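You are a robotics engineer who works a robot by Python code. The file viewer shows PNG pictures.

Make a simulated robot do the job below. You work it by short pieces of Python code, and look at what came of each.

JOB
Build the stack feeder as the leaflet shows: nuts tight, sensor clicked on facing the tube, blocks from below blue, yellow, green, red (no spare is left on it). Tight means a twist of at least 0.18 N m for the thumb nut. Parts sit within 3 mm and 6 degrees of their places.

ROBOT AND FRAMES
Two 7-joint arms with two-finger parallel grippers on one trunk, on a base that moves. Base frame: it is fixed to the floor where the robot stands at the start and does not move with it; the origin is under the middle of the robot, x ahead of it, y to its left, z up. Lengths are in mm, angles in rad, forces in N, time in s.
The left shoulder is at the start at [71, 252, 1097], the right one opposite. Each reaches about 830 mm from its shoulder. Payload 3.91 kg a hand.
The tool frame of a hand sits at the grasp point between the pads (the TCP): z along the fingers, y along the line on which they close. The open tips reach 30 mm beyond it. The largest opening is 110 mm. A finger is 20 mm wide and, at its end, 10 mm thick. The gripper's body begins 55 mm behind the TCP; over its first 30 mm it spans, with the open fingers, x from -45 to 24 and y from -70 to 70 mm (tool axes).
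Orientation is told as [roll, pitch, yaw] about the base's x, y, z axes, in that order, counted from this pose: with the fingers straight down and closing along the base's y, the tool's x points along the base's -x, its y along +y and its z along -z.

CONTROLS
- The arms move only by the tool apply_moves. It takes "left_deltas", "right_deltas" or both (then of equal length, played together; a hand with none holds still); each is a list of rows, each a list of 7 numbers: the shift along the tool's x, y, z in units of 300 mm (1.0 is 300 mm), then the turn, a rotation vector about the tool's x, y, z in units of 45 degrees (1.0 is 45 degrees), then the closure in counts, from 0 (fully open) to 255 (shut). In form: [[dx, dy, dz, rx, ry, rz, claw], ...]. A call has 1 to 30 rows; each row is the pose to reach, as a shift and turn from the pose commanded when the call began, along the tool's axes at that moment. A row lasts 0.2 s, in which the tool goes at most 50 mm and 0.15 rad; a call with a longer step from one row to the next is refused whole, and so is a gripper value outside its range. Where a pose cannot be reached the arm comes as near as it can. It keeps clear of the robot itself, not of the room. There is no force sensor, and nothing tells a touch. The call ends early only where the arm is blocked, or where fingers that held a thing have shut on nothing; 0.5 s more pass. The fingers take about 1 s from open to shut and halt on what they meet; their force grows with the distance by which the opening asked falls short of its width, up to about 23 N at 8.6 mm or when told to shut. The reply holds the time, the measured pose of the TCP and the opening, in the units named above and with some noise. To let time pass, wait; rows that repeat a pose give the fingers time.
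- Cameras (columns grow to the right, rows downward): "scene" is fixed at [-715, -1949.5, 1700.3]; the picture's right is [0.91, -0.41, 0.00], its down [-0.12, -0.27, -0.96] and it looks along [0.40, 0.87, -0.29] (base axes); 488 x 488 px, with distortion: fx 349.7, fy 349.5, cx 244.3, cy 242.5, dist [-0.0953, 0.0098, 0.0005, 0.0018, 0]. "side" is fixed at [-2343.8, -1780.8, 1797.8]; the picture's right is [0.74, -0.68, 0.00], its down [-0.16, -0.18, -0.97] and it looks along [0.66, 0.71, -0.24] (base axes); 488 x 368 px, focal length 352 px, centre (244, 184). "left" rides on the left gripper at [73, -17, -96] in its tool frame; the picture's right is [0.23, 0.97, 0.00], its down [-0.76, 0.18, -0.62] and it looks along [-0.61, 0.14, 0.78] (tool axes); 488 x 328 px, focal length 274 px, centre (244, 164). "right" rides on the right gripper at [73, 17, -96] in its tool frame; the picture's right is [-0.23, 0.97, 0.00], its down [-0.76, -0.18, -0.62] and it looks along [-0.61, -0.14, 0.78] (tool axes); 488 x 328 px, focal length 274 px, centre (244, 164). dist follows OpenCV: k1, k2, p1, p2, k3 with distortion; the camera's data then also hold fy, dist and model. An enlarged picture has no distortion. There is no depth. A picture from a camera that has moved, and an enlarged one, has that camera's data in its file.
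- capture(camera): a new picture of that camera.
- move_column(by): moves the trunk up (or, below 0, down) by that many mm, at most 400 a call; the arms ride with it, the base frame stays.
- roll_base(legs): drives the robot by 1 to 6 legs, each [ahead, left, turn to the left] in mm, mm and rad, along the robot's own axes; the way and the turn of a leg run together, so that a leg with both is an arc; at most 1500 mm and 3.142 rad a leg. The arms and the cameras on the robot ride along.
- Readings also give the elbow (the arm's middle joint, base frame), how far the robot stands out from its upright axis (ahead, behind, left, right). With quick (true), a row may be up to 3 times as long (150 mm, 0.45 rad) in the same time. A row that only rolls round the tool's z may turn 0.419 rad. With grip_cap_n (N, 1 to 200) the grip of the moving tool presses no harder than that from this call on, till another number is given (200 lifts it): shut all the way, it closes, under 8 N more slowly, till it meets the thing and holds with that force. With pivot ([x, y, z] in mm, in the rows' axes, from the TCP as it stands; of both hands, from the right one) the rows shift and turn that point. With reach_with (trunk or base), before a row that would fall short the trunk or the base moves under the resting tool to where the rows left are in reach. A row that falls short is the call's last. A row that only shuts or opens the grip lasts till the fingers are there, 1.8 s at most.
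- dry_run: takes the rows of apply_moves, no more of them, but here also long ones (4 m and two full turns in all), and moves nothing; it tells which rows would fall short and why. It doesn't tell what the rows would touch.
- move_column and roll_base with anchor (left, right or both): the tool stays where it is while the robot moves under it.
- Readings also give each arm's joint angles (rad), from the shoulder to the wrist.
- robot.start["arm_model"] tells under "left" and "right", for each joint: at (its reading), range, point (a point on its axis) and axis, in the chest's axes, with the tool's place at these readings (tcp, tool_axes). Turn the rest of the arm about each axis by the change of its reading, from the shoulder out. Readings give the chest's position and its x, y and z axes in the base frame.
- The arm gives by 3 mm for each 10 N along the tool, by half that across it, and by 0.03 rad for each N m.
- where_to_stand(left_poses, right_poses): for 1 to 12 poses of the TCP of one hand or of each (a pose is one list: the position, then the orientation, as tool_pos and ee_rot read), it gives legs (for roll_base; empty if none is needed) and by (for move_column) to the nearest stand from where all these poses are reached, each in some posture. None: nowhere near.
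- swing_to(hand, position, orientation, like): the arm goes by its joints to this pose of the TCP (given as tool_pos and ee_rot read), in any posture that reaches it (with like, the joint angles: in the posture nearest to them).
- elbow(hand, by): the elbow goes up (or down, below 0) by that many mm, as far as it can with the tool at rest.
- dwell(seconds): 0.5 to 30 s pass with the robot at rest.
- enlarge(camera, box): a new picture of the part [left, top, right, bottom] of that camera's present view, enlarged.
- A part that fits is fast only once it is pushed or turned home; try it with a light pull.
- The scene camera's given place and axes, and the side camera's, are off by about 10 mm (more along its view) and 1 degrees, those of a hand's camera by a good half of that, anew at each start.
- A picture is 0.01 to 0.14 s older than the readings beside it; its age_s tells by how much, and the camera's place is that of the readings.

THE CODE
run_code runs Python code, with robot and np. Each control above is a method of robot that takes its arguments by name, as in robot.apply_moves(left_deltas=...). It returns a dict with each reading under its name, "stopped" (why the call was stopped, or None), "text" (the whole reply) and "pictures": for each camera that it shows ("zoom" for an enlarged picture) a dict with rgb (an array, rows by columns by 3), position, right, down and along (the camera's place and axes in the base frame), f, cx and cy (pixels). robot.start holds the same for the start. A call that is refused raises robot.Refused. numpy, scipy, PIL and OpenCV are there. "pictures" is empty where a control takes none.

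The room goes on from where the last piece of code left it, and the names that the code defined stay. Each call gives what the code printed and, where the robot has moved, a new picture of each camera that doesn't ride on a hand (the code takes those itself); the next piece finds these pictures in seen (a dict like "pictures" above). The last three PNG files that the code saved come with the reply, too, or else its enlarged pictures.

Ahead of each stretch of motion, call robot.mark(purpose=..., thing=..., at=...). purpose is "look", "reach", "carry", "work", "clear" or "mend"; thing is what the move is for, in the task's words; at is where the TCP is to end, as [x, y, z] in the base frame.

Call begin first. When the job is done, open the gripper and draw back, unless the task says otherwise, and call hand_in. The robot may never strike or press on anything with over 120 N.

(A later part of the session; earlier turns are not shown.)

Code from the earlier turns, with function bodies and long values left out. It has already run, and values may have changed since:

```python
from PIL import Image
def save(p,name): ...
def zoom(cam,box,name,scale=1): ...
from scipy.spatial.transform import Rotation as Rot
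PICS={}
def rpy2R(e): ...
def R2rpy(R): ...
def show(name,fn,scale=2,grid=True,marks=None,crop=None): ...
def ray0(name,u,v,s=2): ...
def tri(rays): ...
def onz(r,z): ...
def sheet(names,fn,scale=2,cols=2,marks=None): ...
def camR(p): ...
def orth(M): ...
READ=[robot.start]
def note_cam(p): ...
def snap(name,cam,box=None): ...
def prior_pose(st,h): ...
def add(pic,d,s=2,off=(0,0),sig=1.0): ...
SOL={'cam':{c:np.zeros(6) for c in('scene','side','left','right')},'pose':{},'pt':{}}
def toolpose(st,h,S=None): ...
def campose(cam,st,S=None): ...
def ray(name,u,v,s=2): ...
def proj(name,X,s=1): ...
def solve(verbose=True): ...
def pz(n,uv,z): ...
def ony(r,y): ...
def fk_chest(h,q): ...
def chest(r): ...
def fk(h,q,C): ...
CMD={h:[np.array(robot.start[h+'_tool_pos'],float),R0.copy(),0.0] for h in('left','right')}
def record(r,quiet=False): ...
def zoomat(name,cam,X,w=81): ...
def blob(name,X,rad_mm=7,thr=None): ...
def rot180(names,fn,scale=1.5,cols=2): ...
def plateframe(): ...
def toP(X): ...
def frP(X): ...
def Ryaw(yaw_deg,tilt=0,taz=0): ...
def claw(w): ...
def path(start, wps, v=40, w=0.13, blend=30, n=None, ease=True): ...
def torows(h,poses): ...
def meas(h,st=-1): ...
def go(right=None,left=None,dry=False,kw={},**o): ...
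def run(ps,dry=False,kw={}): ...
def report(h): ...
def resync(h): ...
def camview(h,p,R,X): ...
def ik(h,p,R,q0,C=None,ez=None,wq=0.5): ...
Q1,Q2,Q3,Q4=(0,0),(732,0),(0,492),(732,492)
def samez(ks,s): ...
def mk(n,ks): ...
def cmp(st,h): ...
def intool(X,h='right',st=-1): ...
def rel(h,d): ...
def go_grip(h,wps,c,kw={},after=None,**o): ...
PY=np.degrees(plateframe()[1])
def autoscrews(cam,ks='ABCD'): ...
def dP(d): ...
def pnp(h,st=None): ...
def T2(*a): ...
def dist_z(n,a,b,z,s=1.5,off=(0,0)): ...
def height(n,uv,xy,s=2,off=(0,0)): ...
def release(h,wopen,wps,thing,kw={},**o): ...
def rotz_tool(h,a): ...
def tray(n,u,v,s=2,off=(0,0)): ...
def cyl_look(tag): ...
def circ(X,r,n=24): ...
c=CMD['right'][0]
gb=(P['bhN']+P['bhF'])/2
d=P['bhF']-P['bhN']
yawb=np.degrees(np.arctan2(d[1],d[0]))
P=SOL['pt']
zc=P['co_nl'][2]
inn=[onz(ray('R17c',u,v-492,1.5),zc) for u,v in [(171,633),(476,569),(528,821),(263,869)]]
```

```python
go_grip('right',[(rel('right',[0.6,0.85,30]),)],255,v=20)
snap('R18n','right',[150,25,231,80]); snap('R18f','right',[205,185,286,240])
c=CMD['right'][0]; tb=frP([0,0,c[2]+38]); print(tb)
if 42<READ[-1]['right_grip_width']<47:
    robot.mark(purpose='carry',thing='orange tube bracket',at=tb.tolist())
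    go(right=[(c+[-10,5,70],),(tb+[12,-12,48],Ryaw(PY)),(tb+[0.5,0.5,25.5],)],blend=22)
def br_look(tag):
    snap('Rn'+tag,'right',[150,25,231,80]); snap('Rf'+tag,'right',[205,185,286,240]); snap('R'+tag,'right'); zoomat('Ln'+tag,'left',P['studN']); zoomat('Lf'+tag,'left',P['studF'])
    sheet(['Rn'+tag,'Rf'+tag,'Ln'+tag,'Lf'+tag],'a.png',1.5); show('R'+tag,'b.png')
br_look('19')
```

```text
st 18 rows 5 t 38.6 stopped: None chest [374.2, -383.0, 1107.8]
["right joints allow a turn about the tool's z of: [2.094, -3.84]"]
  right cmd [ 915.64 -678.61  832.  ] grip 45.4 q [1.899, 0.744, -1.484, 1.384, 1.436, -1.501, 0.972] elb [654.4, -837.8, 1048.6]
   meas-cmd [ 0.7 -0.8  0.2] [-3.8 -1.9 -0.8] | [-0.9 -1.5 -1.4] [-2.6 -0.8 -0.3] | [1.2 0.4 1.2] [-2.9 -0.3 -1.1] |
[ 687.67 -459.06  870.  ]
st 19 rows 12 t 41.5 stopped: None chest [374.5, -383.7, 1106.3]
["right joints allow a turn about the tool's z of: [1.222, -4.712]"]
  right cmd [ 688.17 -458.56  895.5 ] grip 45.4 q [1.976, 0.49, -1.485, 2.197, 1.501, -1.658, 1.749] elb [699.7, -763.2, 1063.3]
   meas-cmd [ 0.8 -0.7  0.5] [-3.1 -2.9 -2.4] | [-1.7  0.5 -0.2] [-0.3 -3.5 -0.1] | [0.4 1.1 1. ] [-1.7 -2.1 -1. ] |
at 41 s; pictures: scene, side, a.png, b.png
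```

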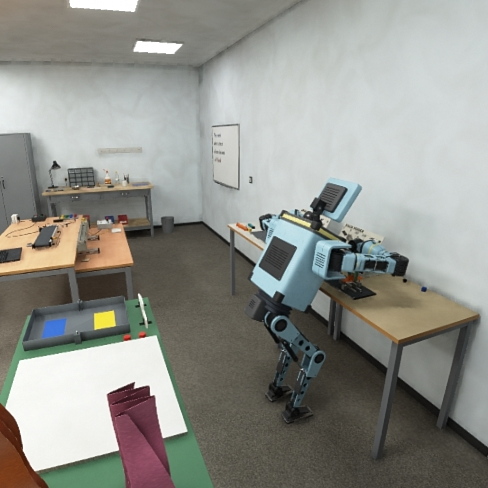

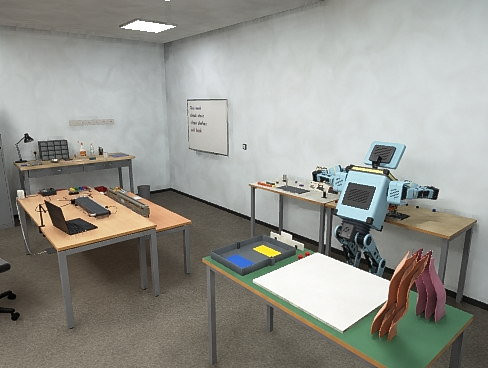

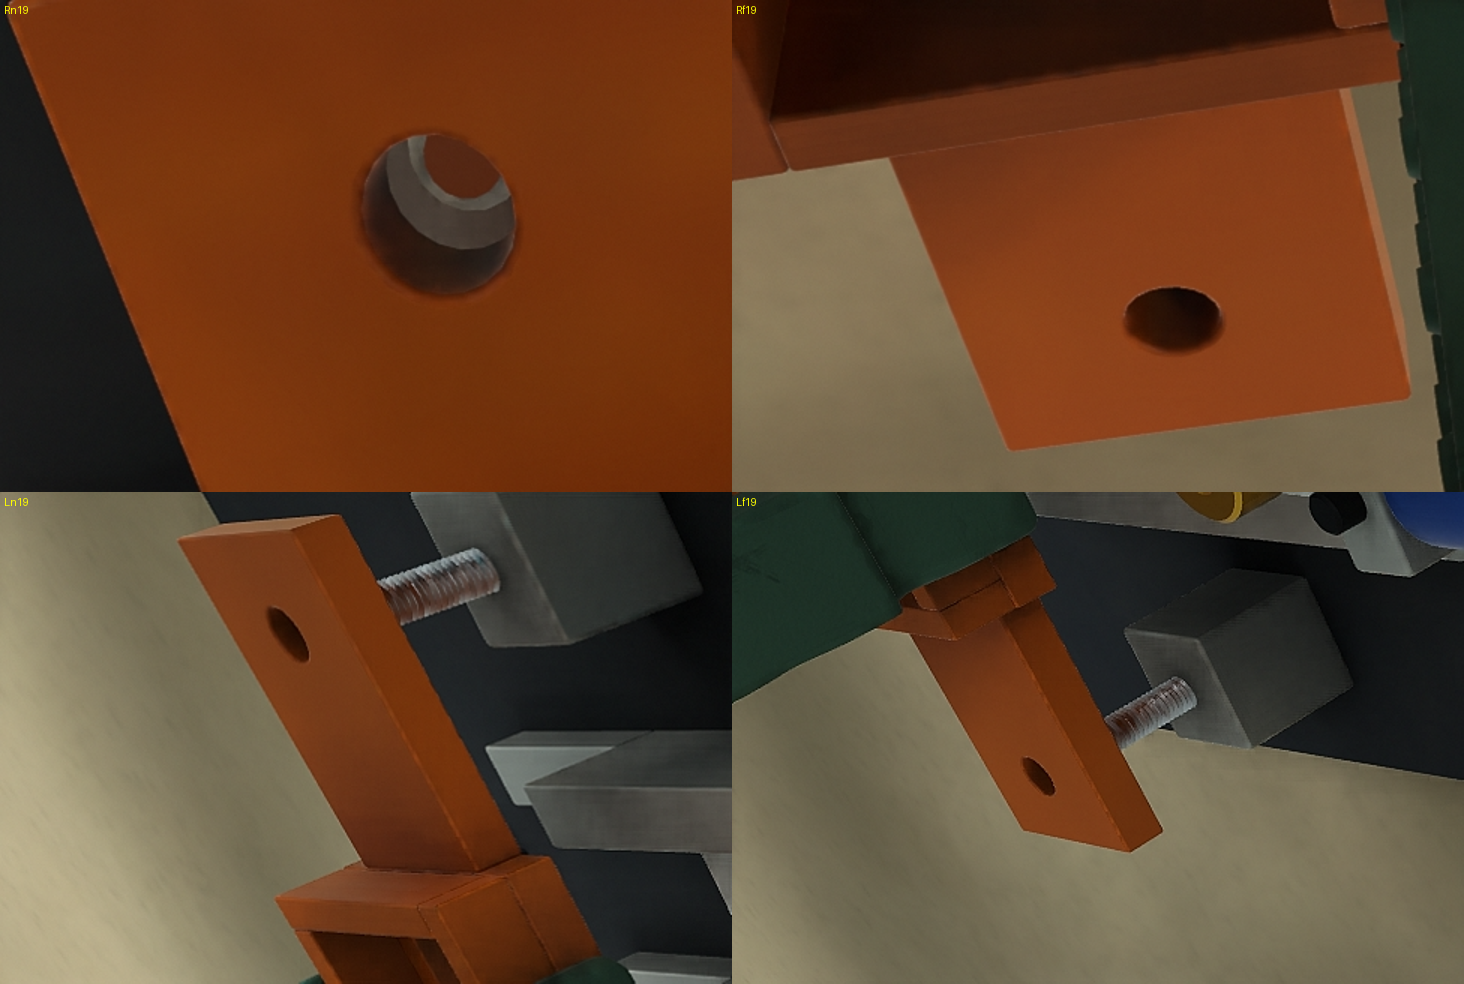

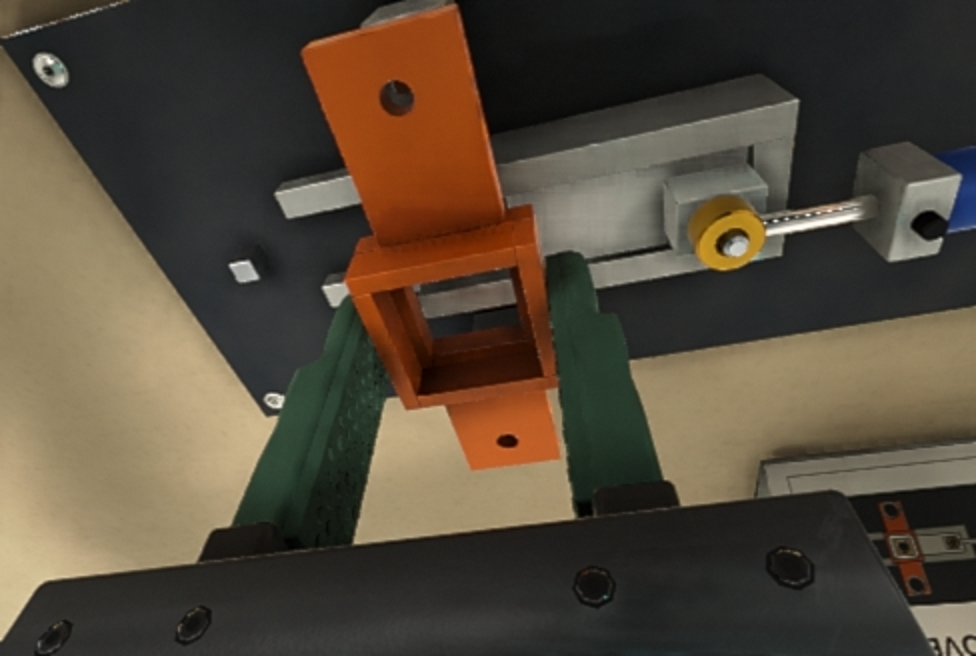

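```python
add('Rn19',{'studN':(463,156),'h19N':(438,214)},1.5,Q1,1.3); add('Rf19',{'h19F':(1174,321)},1.5,Q2,1)
add('R19',{'peg':(243,270),'ch_out_n':(799,99),'ch_out_f':(781,257),'ch_in_n':(754,144)},2,Q1,0.5); autoscrews('right','C')
add('Ln19',{'h19N':(288,634),'ce_out_n':(525,787),'ce_in_n':(555,847)},1.5,Q3,.8); add('Lf19',{'h19F':(1038,777),'pF_b':(1124,630),'pF_d':(1197,639),'pF_c':(1251,748)},1.5,Q4,.8); autoscrews('left','B')
zoomat('Lp19','left',P['pin']); zoomat('Lq19','left',P['ch_in_n']); zoomat('Rp19','right',P['peg']); zoomat('Rq19','right',P['ch_in_n']+[10,0,0],130); sheet(['Lp19','Lq19','Rp19','Rq19'],'a.png',1.5)
solve(False); P=SOL['pt']
for k in ['h19N','studN','h19F','studF']: print(k,toP(P[k]),intool(P[k]))
cmp(19,'right')
```

```text
right [('C', True, 1.04, array([-3. , -4.4]))]
left [('B', True, 1.04, array([-2.5,  1.7]))]
rms 0.54 big: [('R3n', 'nut2', [0.3, 2.9]), ('R4s', ('T', 'right', -10, -21.9, 30), [2.5, 1.6])]
h19N [-56.43   0.7  869.97] [56.62 -0.17 25.93]
studN [-55.85  -0.14 857.31] [56.08 -1.   38.59]
h19F [ 55.74   0.71 870.16] [-55.55  -0.16  26.1 ]
studF [ 55.85   0.14 857.02] [-55.62  -0.71  39.25]
19 right vision [ 687.83 -458.1   896.08] others-vision [ 1.2 -1.2 -0.1] [-1.4  0.4 -2.3] | [-1.3  0.  -0.8] [ 1.5 -0.2 -0. ] | [0.7 0.6 0.4] [ 0.1  1.1 -0.9] | [ 0.3 -0.5 -0.6] [1.8 3.2 0.1] |
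at 41 s; pictures: a.png
```

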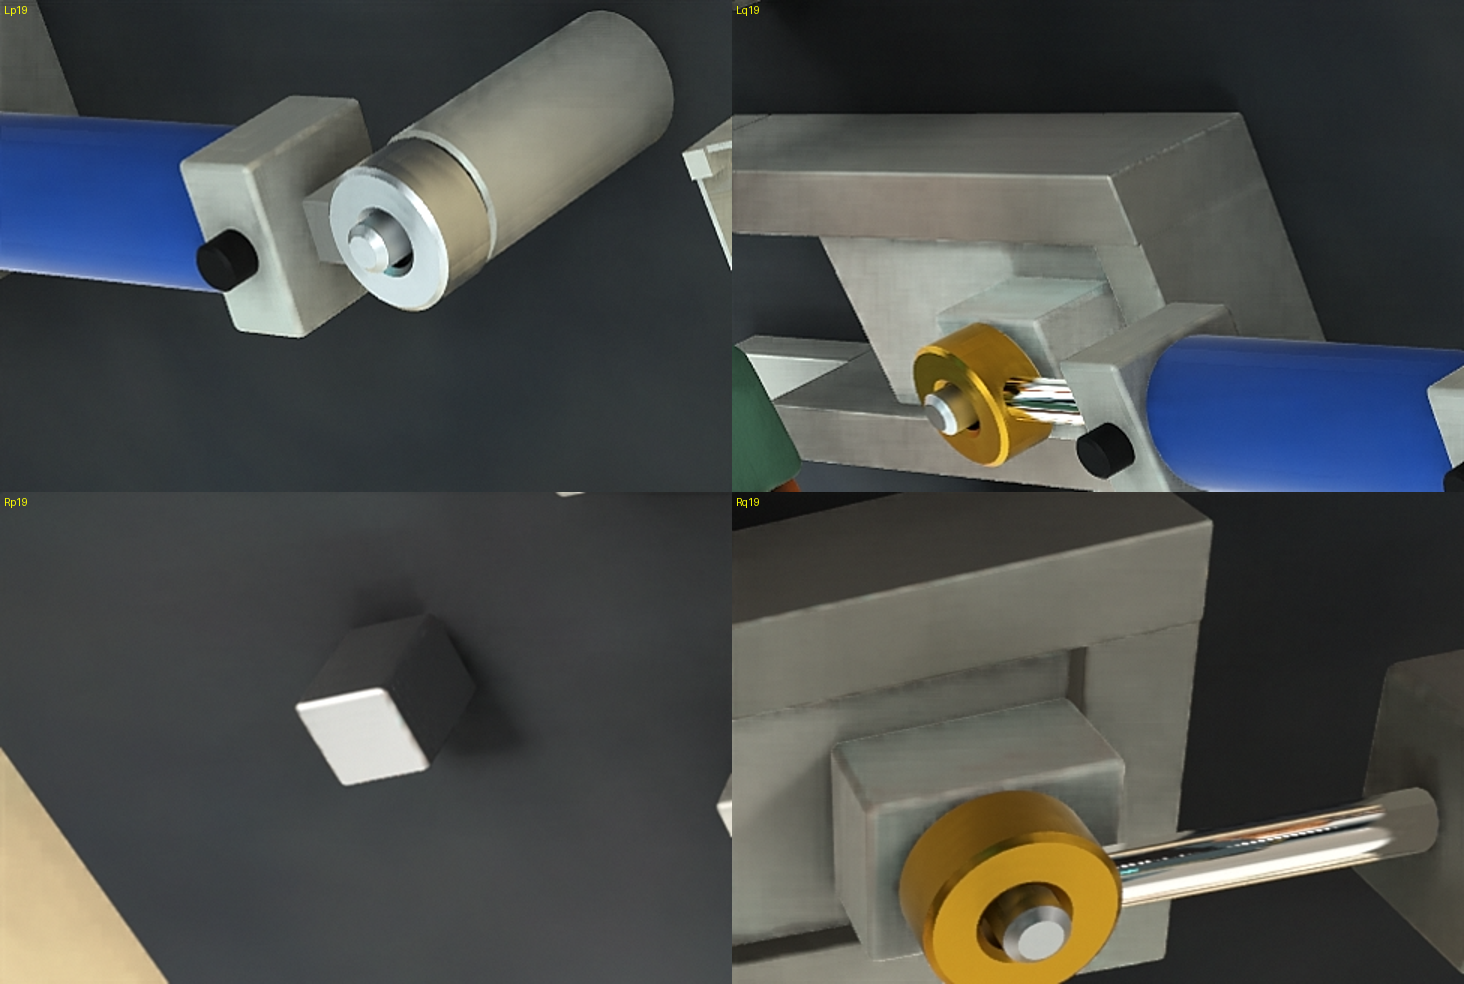

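```python
add('Lp19',{'pin':(361,247)},1.5,Q1); add('Lq19',{'ch_out_n':(1110,177),'ch_in_n':(1094,247),'ppin':(935,415)},1.5,Q2); add('Rp19',{'peg':(364,739)},1.5,Q3,1.3); add('Rq19',{'ch_out_n':(1213,522),'ch_in_n':(1087,646),'ch_out_f':(1165,958),'ppin':(1041,941)},1.5,Q4,.8)
c=CMD['right'][0]
go(right=[(c+dP([0.35,-0.7,-3]),),(c+dP([0.35,-0.7,-10]),)],v=4.5,blend=1)
br_look('20')
```

```text
st 20 rows 4 t 42.6 stopped: None chest [374.5, -383.7, 1106.3]
["right joints allow a turn about the tool's z of: [1.222, -4.712]"]
  right cmd [ 688.49 -459.28  885.5 ] grip 45.4 q [1.957, 0.494, -1.501, 2.199, 1.473, -1.648, 1.745] elb [697.3, -767.9, 1057.5]
   meas-cmd [-0.7  0.3  1.4] [-3.1 -2.9 -2.4] | [-1.9 -0.9  0.3] [-2.5 -2.1 -1. ] | [-0.5  0.7  0.6] [-2.5 -2.1  0.7] |
at 43 s; pictures: scene, side, a.png, b.png
```

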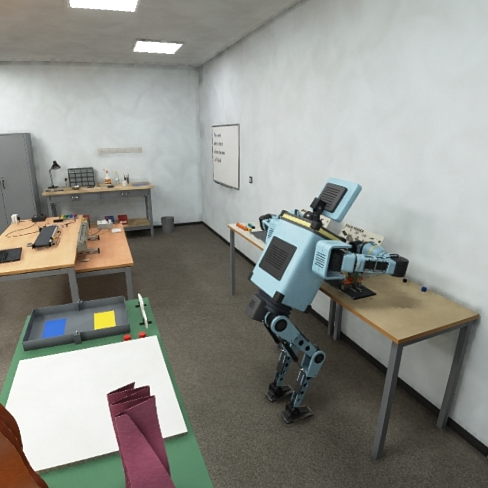

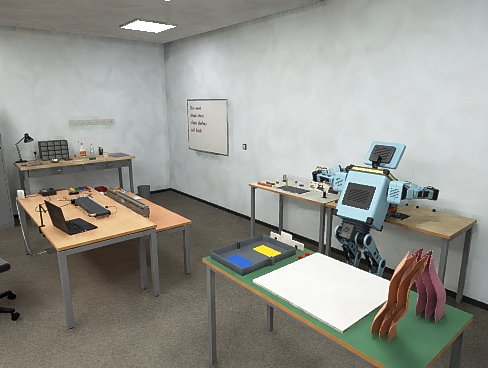

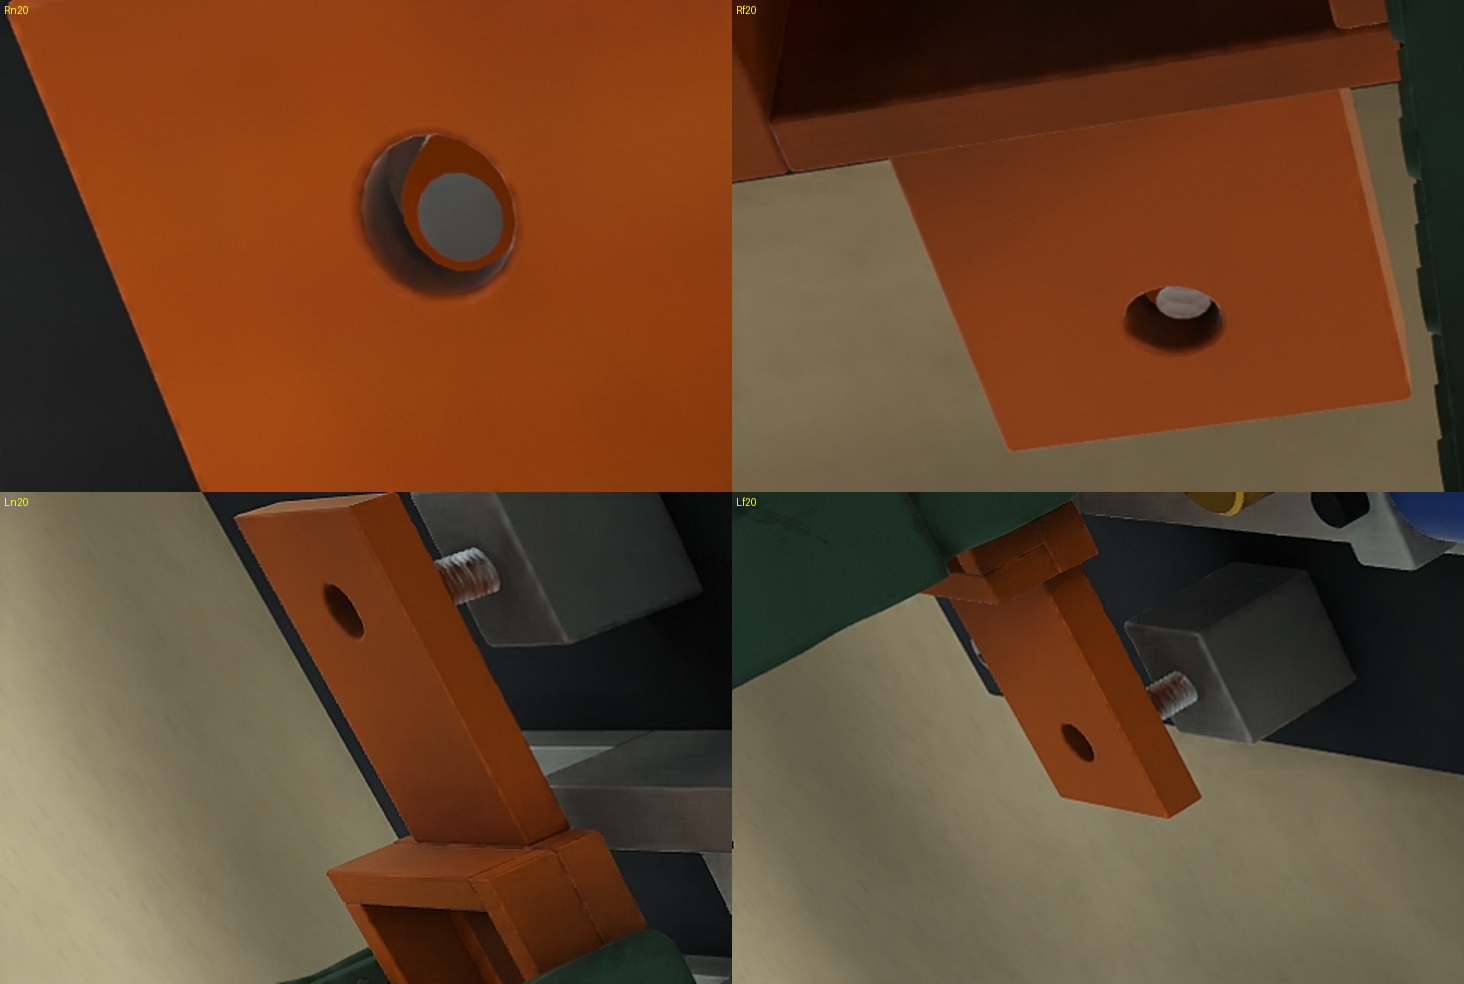

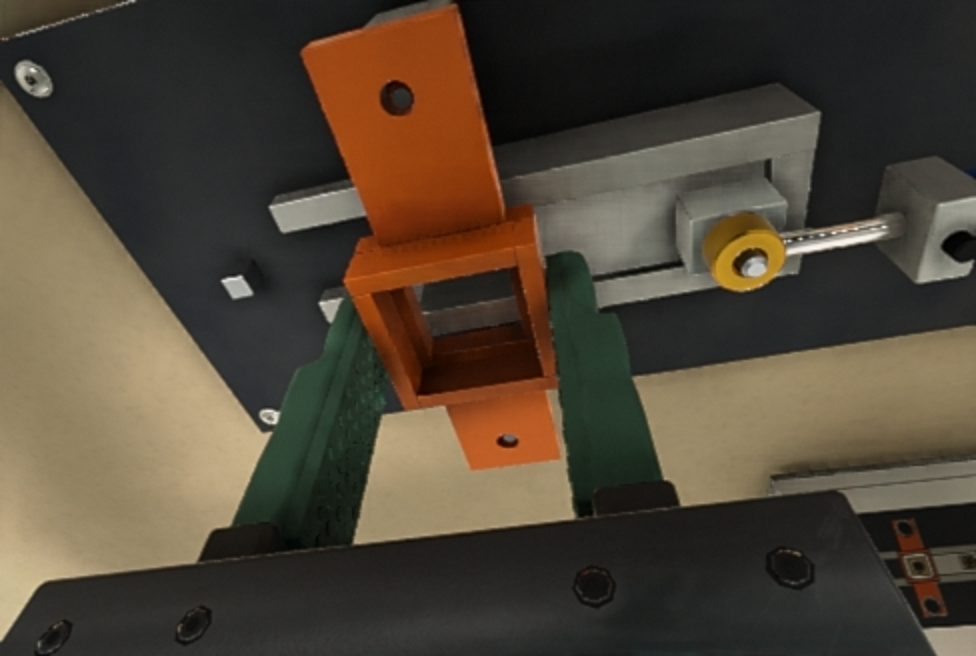

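```python
c=CMD['right'][0]
go(right=[(c+dP([0.5,0.5,-16.2]),)],v=9)
br_look('21')
snap('Sw','scene',[340,320,488,468]); show('Sw','c.png',2,marks=mk('Sw',[[x,y,0] for x in(1130,1170,1210) for y in np.arange(-900,0,150)]))
```

```text
st 21 rows 4 t 43.6 stopped: None chest [374.4, -383.8, 1106.3]
["right joints allow a turn about the tool's z of: [1.222, -4.712]"]
  right cmd [ 689.01 -458.8   869.3 ] grip 45.4 q [1.929, 0.492, -1.525, 2.19, 1.433, -1.632, 1.74] elb [696.8, -766.1, 1048.6]
   meas-cmd [-0.3  1.   1.4] [-1.1 -3.  -2.4] | [-1.6 -0.8  0.7] [-3.  -3.2  0.2] | [-0.8  1.   1.2] [-3.4 -0.1 -0.7] |
at 44 s; pictures: scene, side, a.png, b.png, c.png
```

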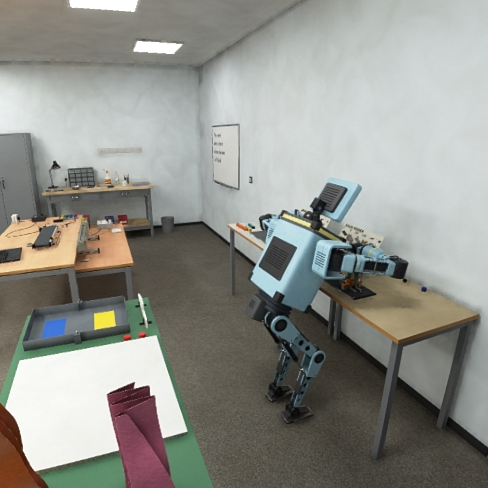

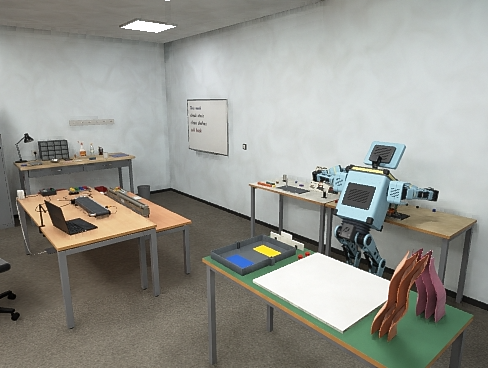

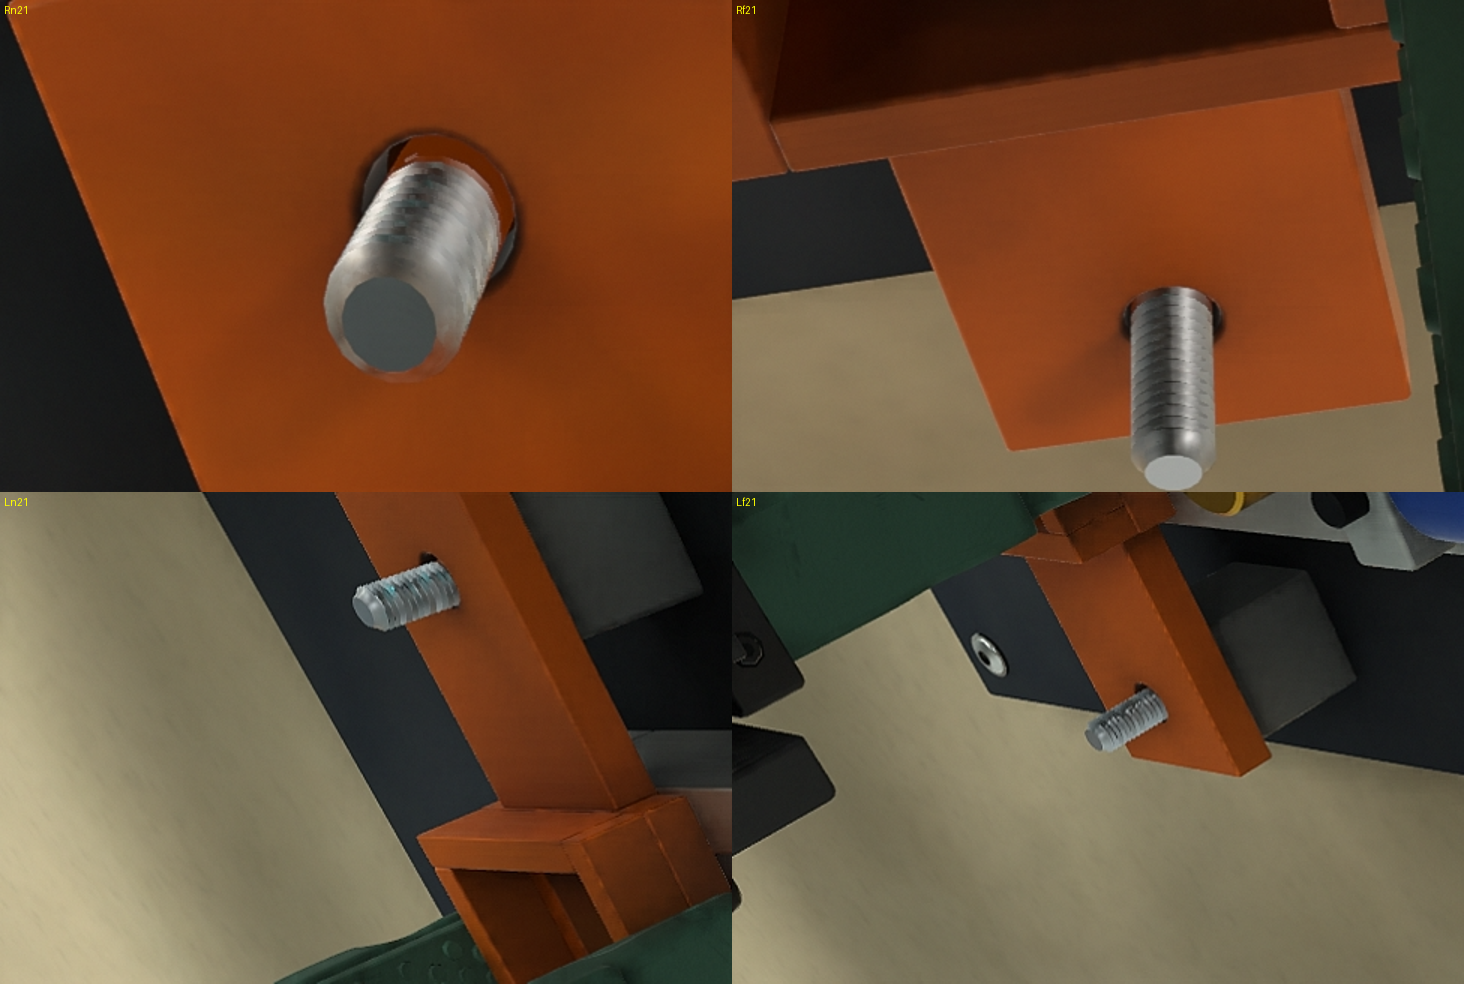

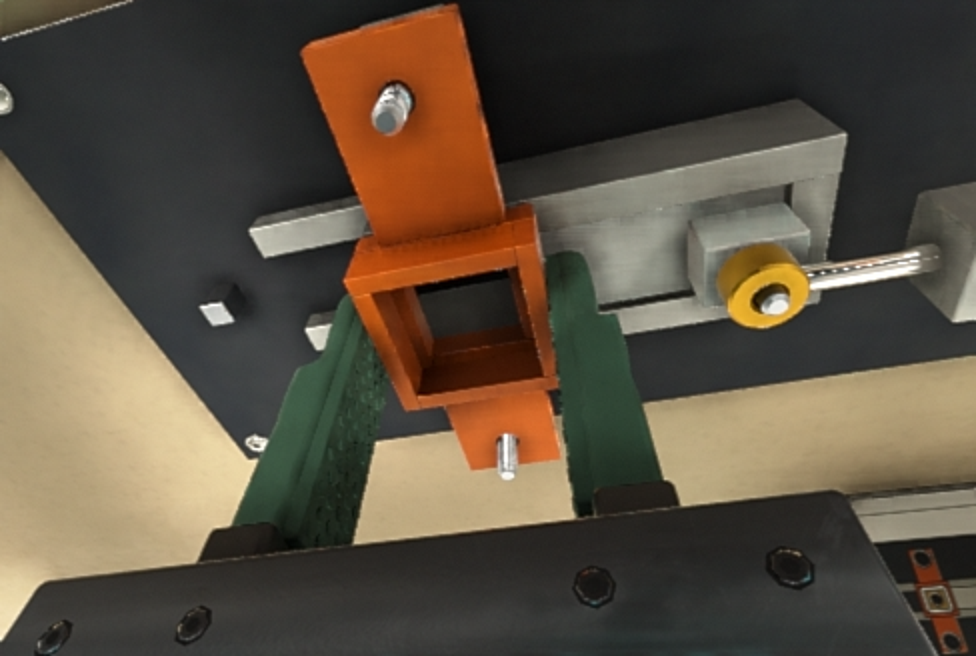

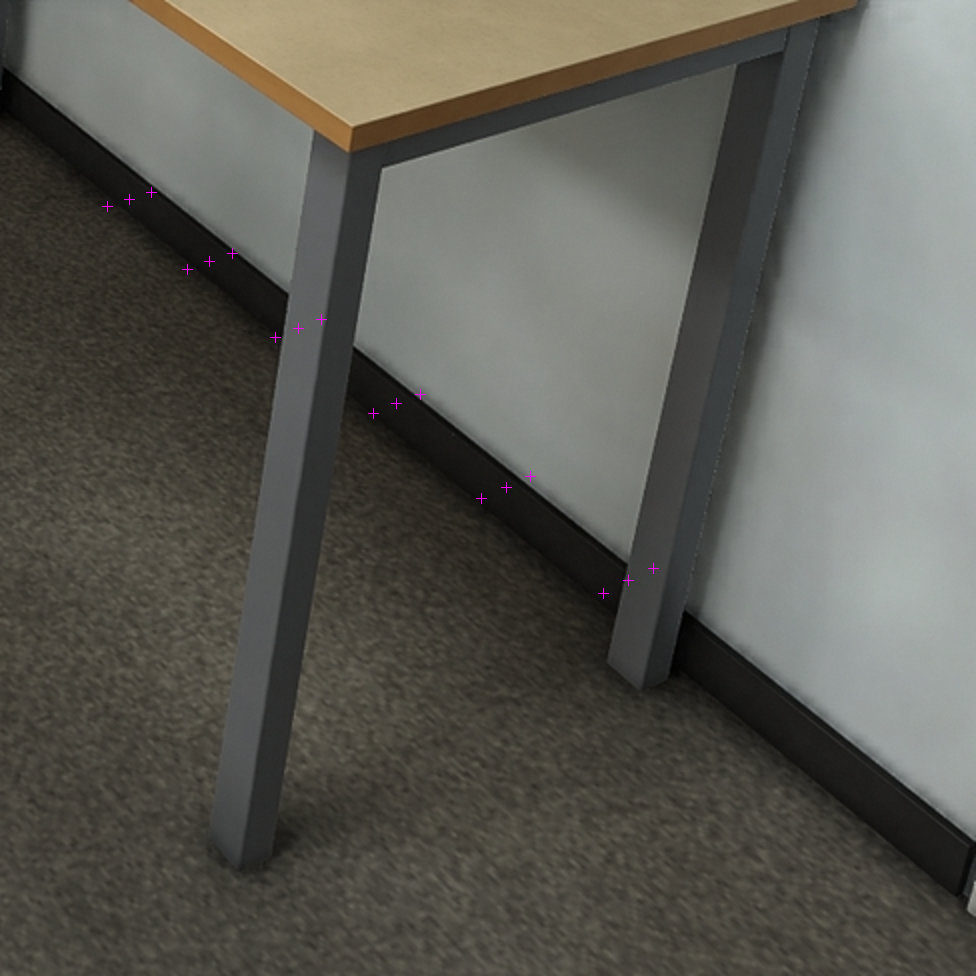

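```python
add('Rn21',{'studN':(389,325)},1.5,Q1,1.3); add('Rf21',{'studF':(1173,472)},1.5,Q2,1); add('R21',{'peg':(217,312),'ch_out_n':(847,133),'ch_in_n':(793,183),'ppin':(775,305)},2,Q1,0.5)
zoomat('Sw1','scene',[1100,-1150,40],70); zoomat('Sw2','scene',[1100,-1000,760],70); zoomat('Dw1','side',[1100,-1100,300],110)
def bright(n,fn,g=0.55,scale=2):
    a=(255*(PICS[n]['rgb']/255.)**g).astype(np.uint8); im=Image.fromarray(a); im.resize((im.width*scale,im.height*scale),Image.BICUBIC).save(fn)
bright('Sw1','a.png'); bright('Sw2','b.png',0.9); bright('Dw1','c.png')
print('table back edge',onz(ray('R4n',0,164),798),onz(ray('R4n',628,655),798),onz(ray('R9n',310,410,1.5),798),onz(ray('R1',347,474),798))
```

```text
table back edge [1132.25 -441.35  798.  ] [1135.24 -375.72  798.  ] [1129.39 -539.07  798.  ] [ 1108.04 -1014.53   798.  ]
at 44 s; pictures: a.png, b.png, c.png
```

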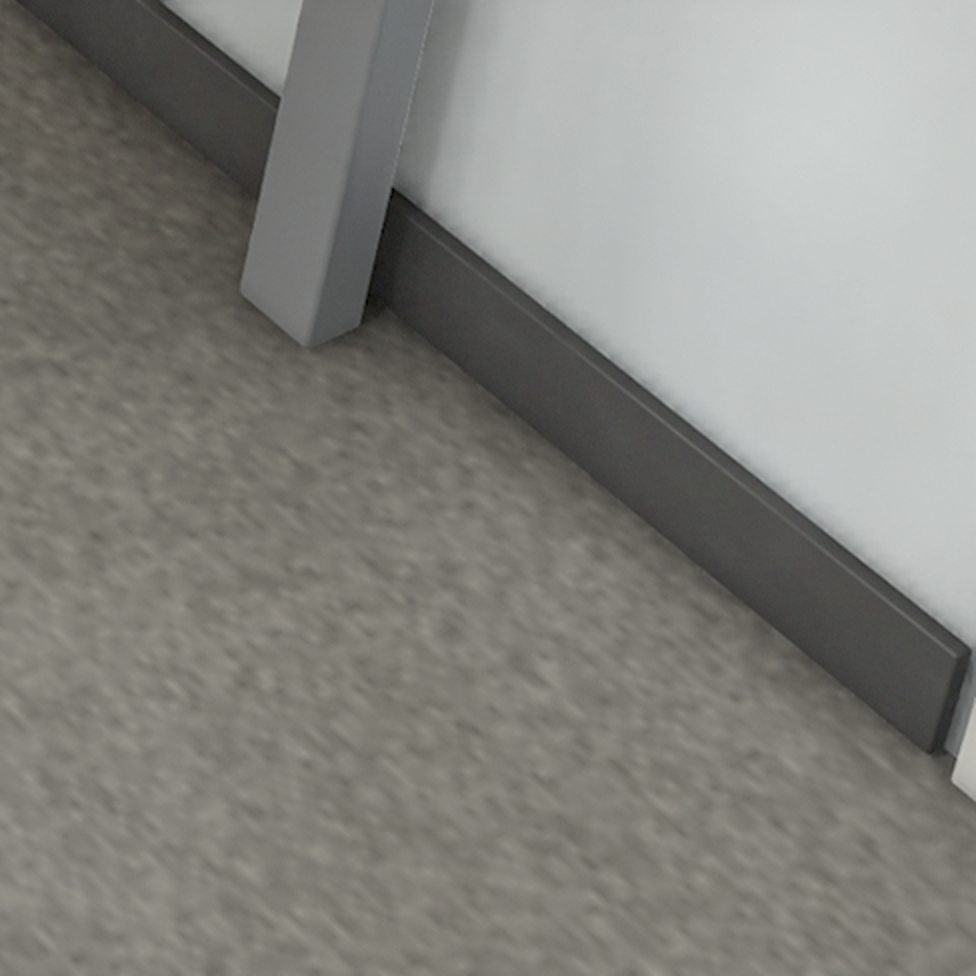

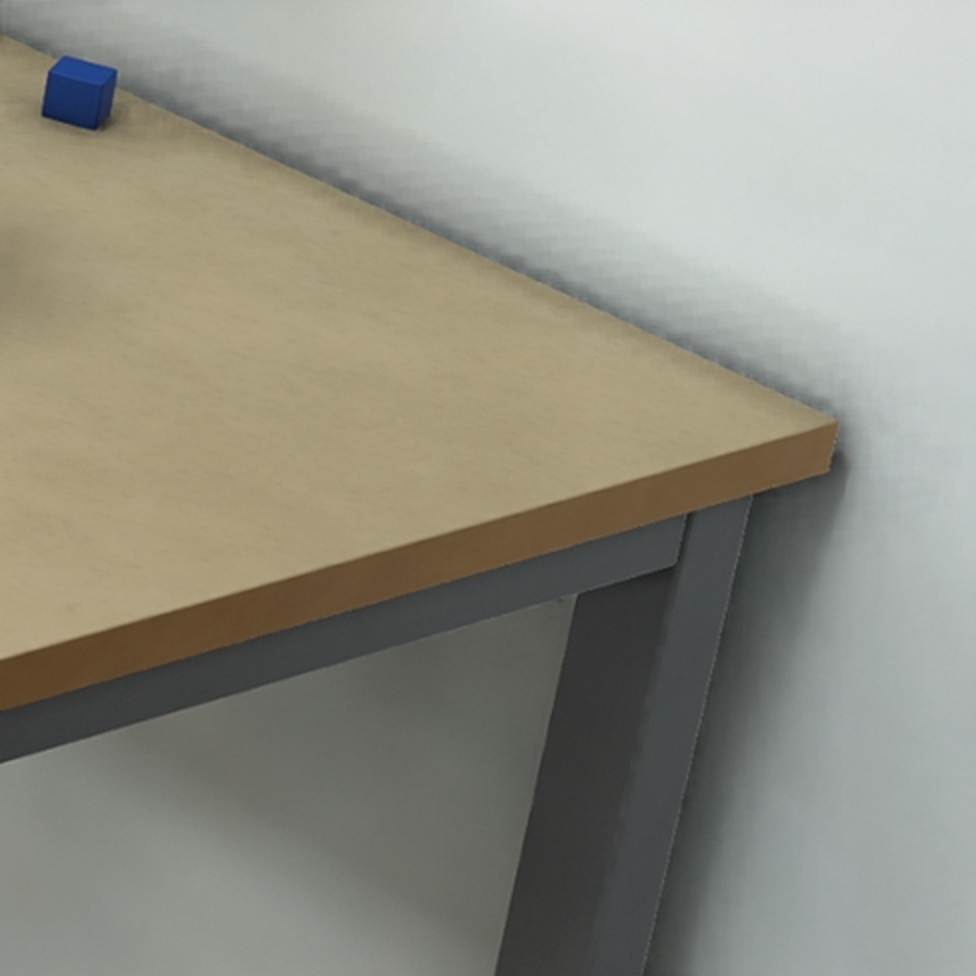

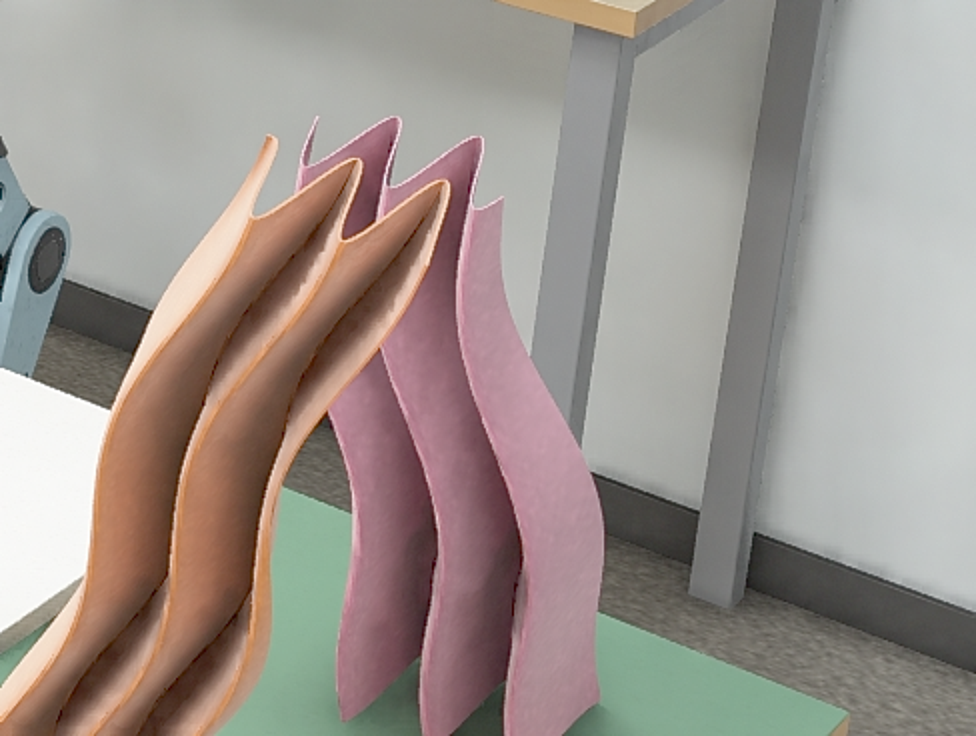

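```python
for uv in [(22,0),(250,192),(388,308),(930,754),(945,749),(360,323),(308,348)]: print(uv,toP(onz(ray('Sw1',*uv),0)))
for uv in [(52,322),(750,584),(976,675),(742,600)]: print('side',uv,toP(onz(ray('Dw1',*uv),0)))
print('table corner',toP(onz(ray('Sw2',838,422),798)),toP([1132.25,-441.35,798]),toP([1108,-1014.5,798]),'nuts',toP(P['nut1']),toP(P['nut2']))
o,d=ray('Sw2',752,496); oP=toP(o); dP_=toP(o+d)-oP; yl=toP(onz(ray('Sw1',360,323),0))[1]; print('leg top',oP+dP_*(yl-oP[1])/dP_[1])
# wrist silhouette in the start picture
p,R=toolpose(0,'right')
for uv in [(636,170),(644,215),(612,360),(601,385),(640,420),(638,480)]:
    o,d=ray('s3',*uv); n=np.array([d[1],-d[0],0]); n/=np.linalg.norm(n); X=height('s3',uv,p); print(uv,round((X-p)@n,1),round(X[2]-p[2]),np.degrees(np.arctan2(n[1],n[0])).round())
zoomat('Sr','scene',CMD['right'][0]+[0,0,140],60); zoomat('Dr','side',CMD['right'][0]+[0,0,140],60); sheet(['Sr','Dr'],'a.png',1.5)
```

```text
(22, 0) [ 449.23 -295.71    0.  ]
(250, 192) [ 447.02 -442.14    0.  ]
(388, 308) [ 445.92 -522.74    0.  ]
(930, 754) [ 447.14 -789.82    0.  ]
(945, 749) [ 456.05 -790.85    0.  ]
(360, 323) [ 423.98 -523.78    0.  ]
(308, 348) [ 385.31 -524.45    0.  ]
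side (52, 322) [454.01 252.97   0.  ]
side (750, 584) [ 460.73 -517.59    0.  ]
side (976, 675) [ 450.22 -723.63    0.  ]
side (742, 600) [ 421.28 -523.49    0.  ]
table corner [ 441.41 -540.54  798.  ] [443.33  37.48 798.  ] [ 444.69 -536.18  798.  ] nuts [401.12  59.09 817.13] [395.64 -47.19 816.27]
leg top [ 424.44 -523.78  757.66]
(636, 170) 42.9 209 -35.0
(644, 215) 47.5 188 -35.0
(612, 360) 36.7 121 -35.0
(601, 385) 32.4 109 -35.0
(640, 420) 50.8 93 -36.0
(638, 480) 51.4 65 -36.0
at 44 s; pictures: a.png
```

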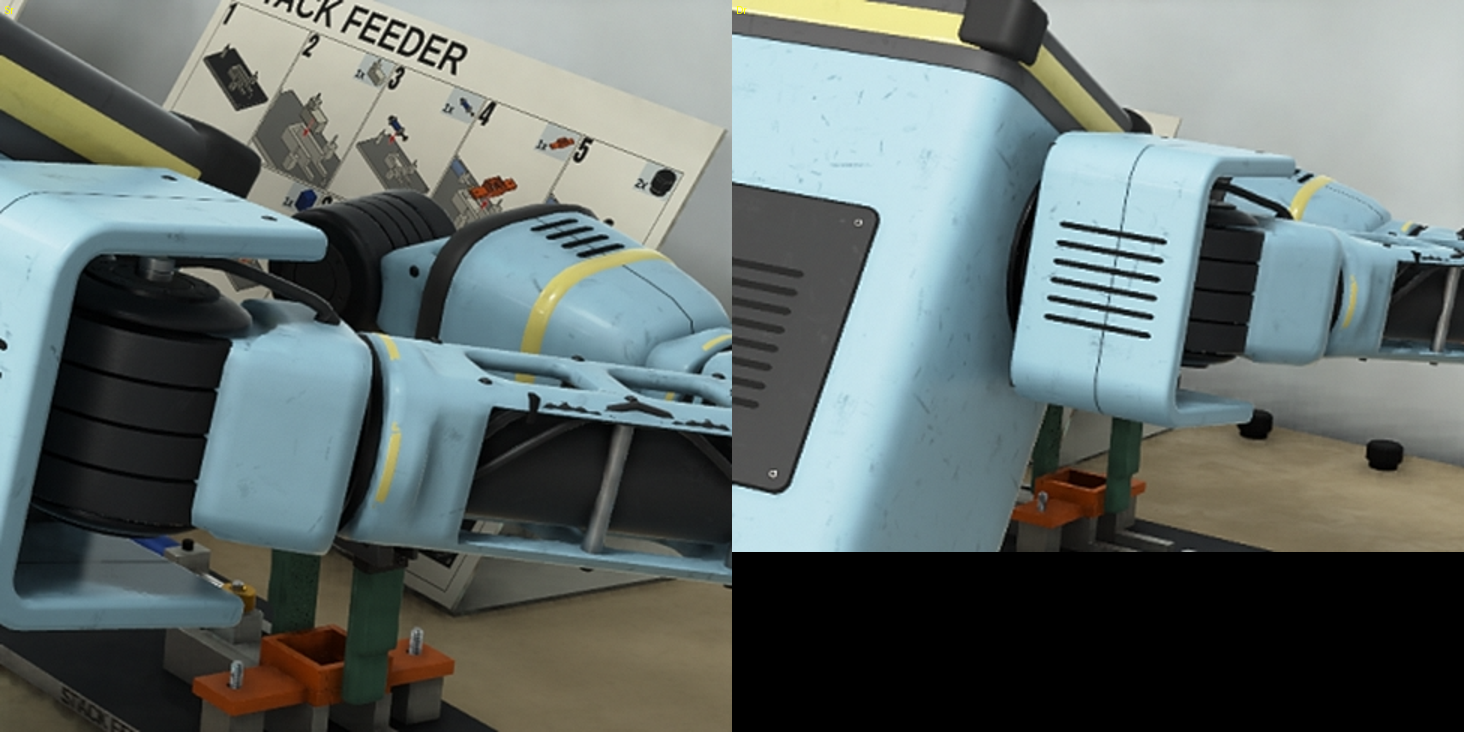

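```python
C=chest(READ[-1]); qr=np.array(READ[-1]['right_joint angles'])
for dx in (100,115,130):
    C2=(C[0]+[dx,0,0],C[1])
    for nm,p,y in [('nut1',[1091.5,-418,833],PY),('nut1up',[1085,-450,870],PY),('studF',[743.5,-461.5,885],90),('blue',[1078,-672,835],PY)]:
        q,e,el=ik('right',np.array(p,float),Ryaw(y),qr,C2,ez=1055); print(dx,nm,q,round(e,1),el)
```

```text
100 nut1 [ 1.96 -0.19 -1.47  0.32  1.41 -1.48  0.56] 0.0 [ 811.05 -542.8  1055.1 ]
100 nut1up [ 1.95  0.03 -1.32  0.7   1.29 -1.61  0.7 ] 0.0 [ 823.63 -614.01 1055.14]
100 studF [ 1.96  0.49 -1.52  2.34  1.47 -1.65  0.28] 0.0 [ 798.28 -764.55 1055.01]
100 blue [ 1.95  0.54 -1.52  1.    1.48 -1.48  0.5 ] 0.0 [ 790.83 -780.95 1054.98]
115 nut1 [ 1.97 -0.05 -1.57  0.63  1.49 -1.47  0.73] 0.0 [ 835.84 -587.86 1054.95]
115 nut1up [ 1.95  0.1  -1.38  0.85  1.35 -1.61  0.79] 0.0 [ 839.33 -636.7  1055.08]
115 studF [ 1.96  0.48 -1.53  2.38  1.47 -1.65  0.33] 0.0 [ 814.7  -761.12 1055.01]
115 blue [ 1.95  0.6  -1.53  1.11  1.48 -1.48  0.56] 0.0 [ 797.45 -797.01 1054.99]
130 nut1 [ 1.97  0.02 -1.58  0.79  1.49 -1.47  0.83] 0.0 [ 853.45 -611.76 1054.96]
130 nut1up [ 1.96  0.15 -1.42  0.98  1.38 -1.61  0.86] 0.0 [ 853.8  -654.35 1055.05]
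130 studF [ 1.96  0.46 -1.54  2.42  1.47 -1.65  0.39] 0.0 [ 831.5  -756.62 1055.01]
130 blue [ 1.94  0.65 -1.53  1.21  1.48 -1.48  0.61] 0.0 [ 804.16 -811.08 1054.99]
at 44 s; pictures: none, as the robot has not moved
```

```python
c=CMD['right'][0]
robot.mark(purpose='clear',thing='orange tube bracket',at=c.tolist())
run({'right':[(c,CMD['right'][1],claw(60))]})
gn=P['nut1'].copy(); gn[2]=833
robot.mark(purpose='reach',thing='first thumb nut',at=gn.tolist())
go(right=[(c+[0,0,48],),([930,-480,900],None,claw(46))],blend=22)
def roll(dx,dy=0,**kw):
    b0=chest(READ[-1]); m0={h:meas(h) for h in CMD}
    r=record(robot.roll_base(legs=[[dx,dy,0]],**kw))
    for h in CMD:
        m1=meas(h)
        CMD[h][0]=CMD[h][0]+np.mean([b[0]-a[0] for a,b in zip(m0[h],m1)],0)
    ang=np.mean([Rot.from_matrix(b[1]@a[1].T).as_rotvec()[2] for h in CMD for a,b in zip(m0[h],meas(h))])
    for h in CMD: CMD[h][1]=Rot.from_euler('z',ang).as_matrix()@CMD[h][1]; report(h)
    print('turned',ang)
roll(120)
snap('R24','right'); snap('L24','left'); show('R24','a.png'); show('L24','b.png')
go(right=[(gn+[-4,-14,28],Ryaw(PY)),(gn,)],dry=True)
```

```text
st 22 rows 1 t 44.2 stopped: None chest [374.5, -383.6, 1106.2]
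["right joints allow a turn about the tool's z of: [1.222, -4.712]"]
  right cmd [ 689.01 -458.8   869.3 ] grip 60.3 q [1.927, 0.494, -1.527, 2.19, 1.429, -1.63, 1.738] elb [695.3, -764.8, 1045.2]
   meas-cmd [-0.4  1.2 -0.2] [-3.1 -2.9 -2.4] | [-2.9  0.7 -1.4] [ 0.6 -2.6 -1.1] | [-0.4  0.7 -0.2] [-3.1 -0.7 -0.6] |
st 23 rows 9 t 46.9 stopped: None chest [375.5, -383.7, 1107.0]
["right joints allow a turn about the tool's z of: [2.094, -3.84]"]
  right cmd [ 930. -480.  900.] grip 45.5 q [2.025, 0.302, -1.473, 1.216, 1.482, -1.618, 0.958] elb [718.7, -705.7, 1076.7]
   meas-cmd [-0.6 -1.6  0.8] [ 1.9 -2.1 -0.4] | [-0.9 -2.7 -0.2] [ 2.2 -4.  -1. ] | [1.9 0.  0.3] [ 1.6 -2.1 -0.8] |
t 48.5 stopped: None
left [801.7, -97.6, 996.4] [-0.507, -0.241, -0.371] 59.6 q [1.883, 1.484, -1.134, 2.285, -1.065, 1.335, -2.782] elb [565.5, 198.8, 1096.0]
right [1053.0, -477.1, 899.6] [0.0, 0.002, -0.043] 45.5 q [2.025, 0.302, -1.473, 1.216, 1.48, -1.62, 0.958] elb [843.0, -706.4, 1077.5]
base [441.4, -381.0, 0.001] chest [496.8, -383.7, 1107.2]
  left cmd [801.49 -99.21 994.43] grip 59.6 q [1.883, 1.484, -1.134, 2.285, -1.065, 1.335, -2.782] elb [565.5, 198.8, 1096.0]
   meas-cmd [0.2 1.6 2. ] [1.6 1.5 0.3] | [ 0.7 -0.2  1.8] [-0.6 -2.5  2. ] | [1.1 0.6 1.9] [ 2.2 -0.8  0.9] |
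  right cmd [1052.62 -477.5   899.11] grip 45.5 q [2.025, 0.302, -1.473, 1.216, 1.48, -1.62, 0.958] elb [843.0, -706.4, 1077.5]
   meas-cmd [0.4 0.4 0.5] [ 0.1  2.  -0.3] | [-0.6 -2.7 -0.5] [ 0.7 -3.6 -1.9] | [ 0.7 -2.   0.9] [-1.2 -1.6 -0.9] |
turned 0.0018939585938000103
5 rows: every row is in reach
at 48 s; pictures: scene, side, a.png, b.png
```

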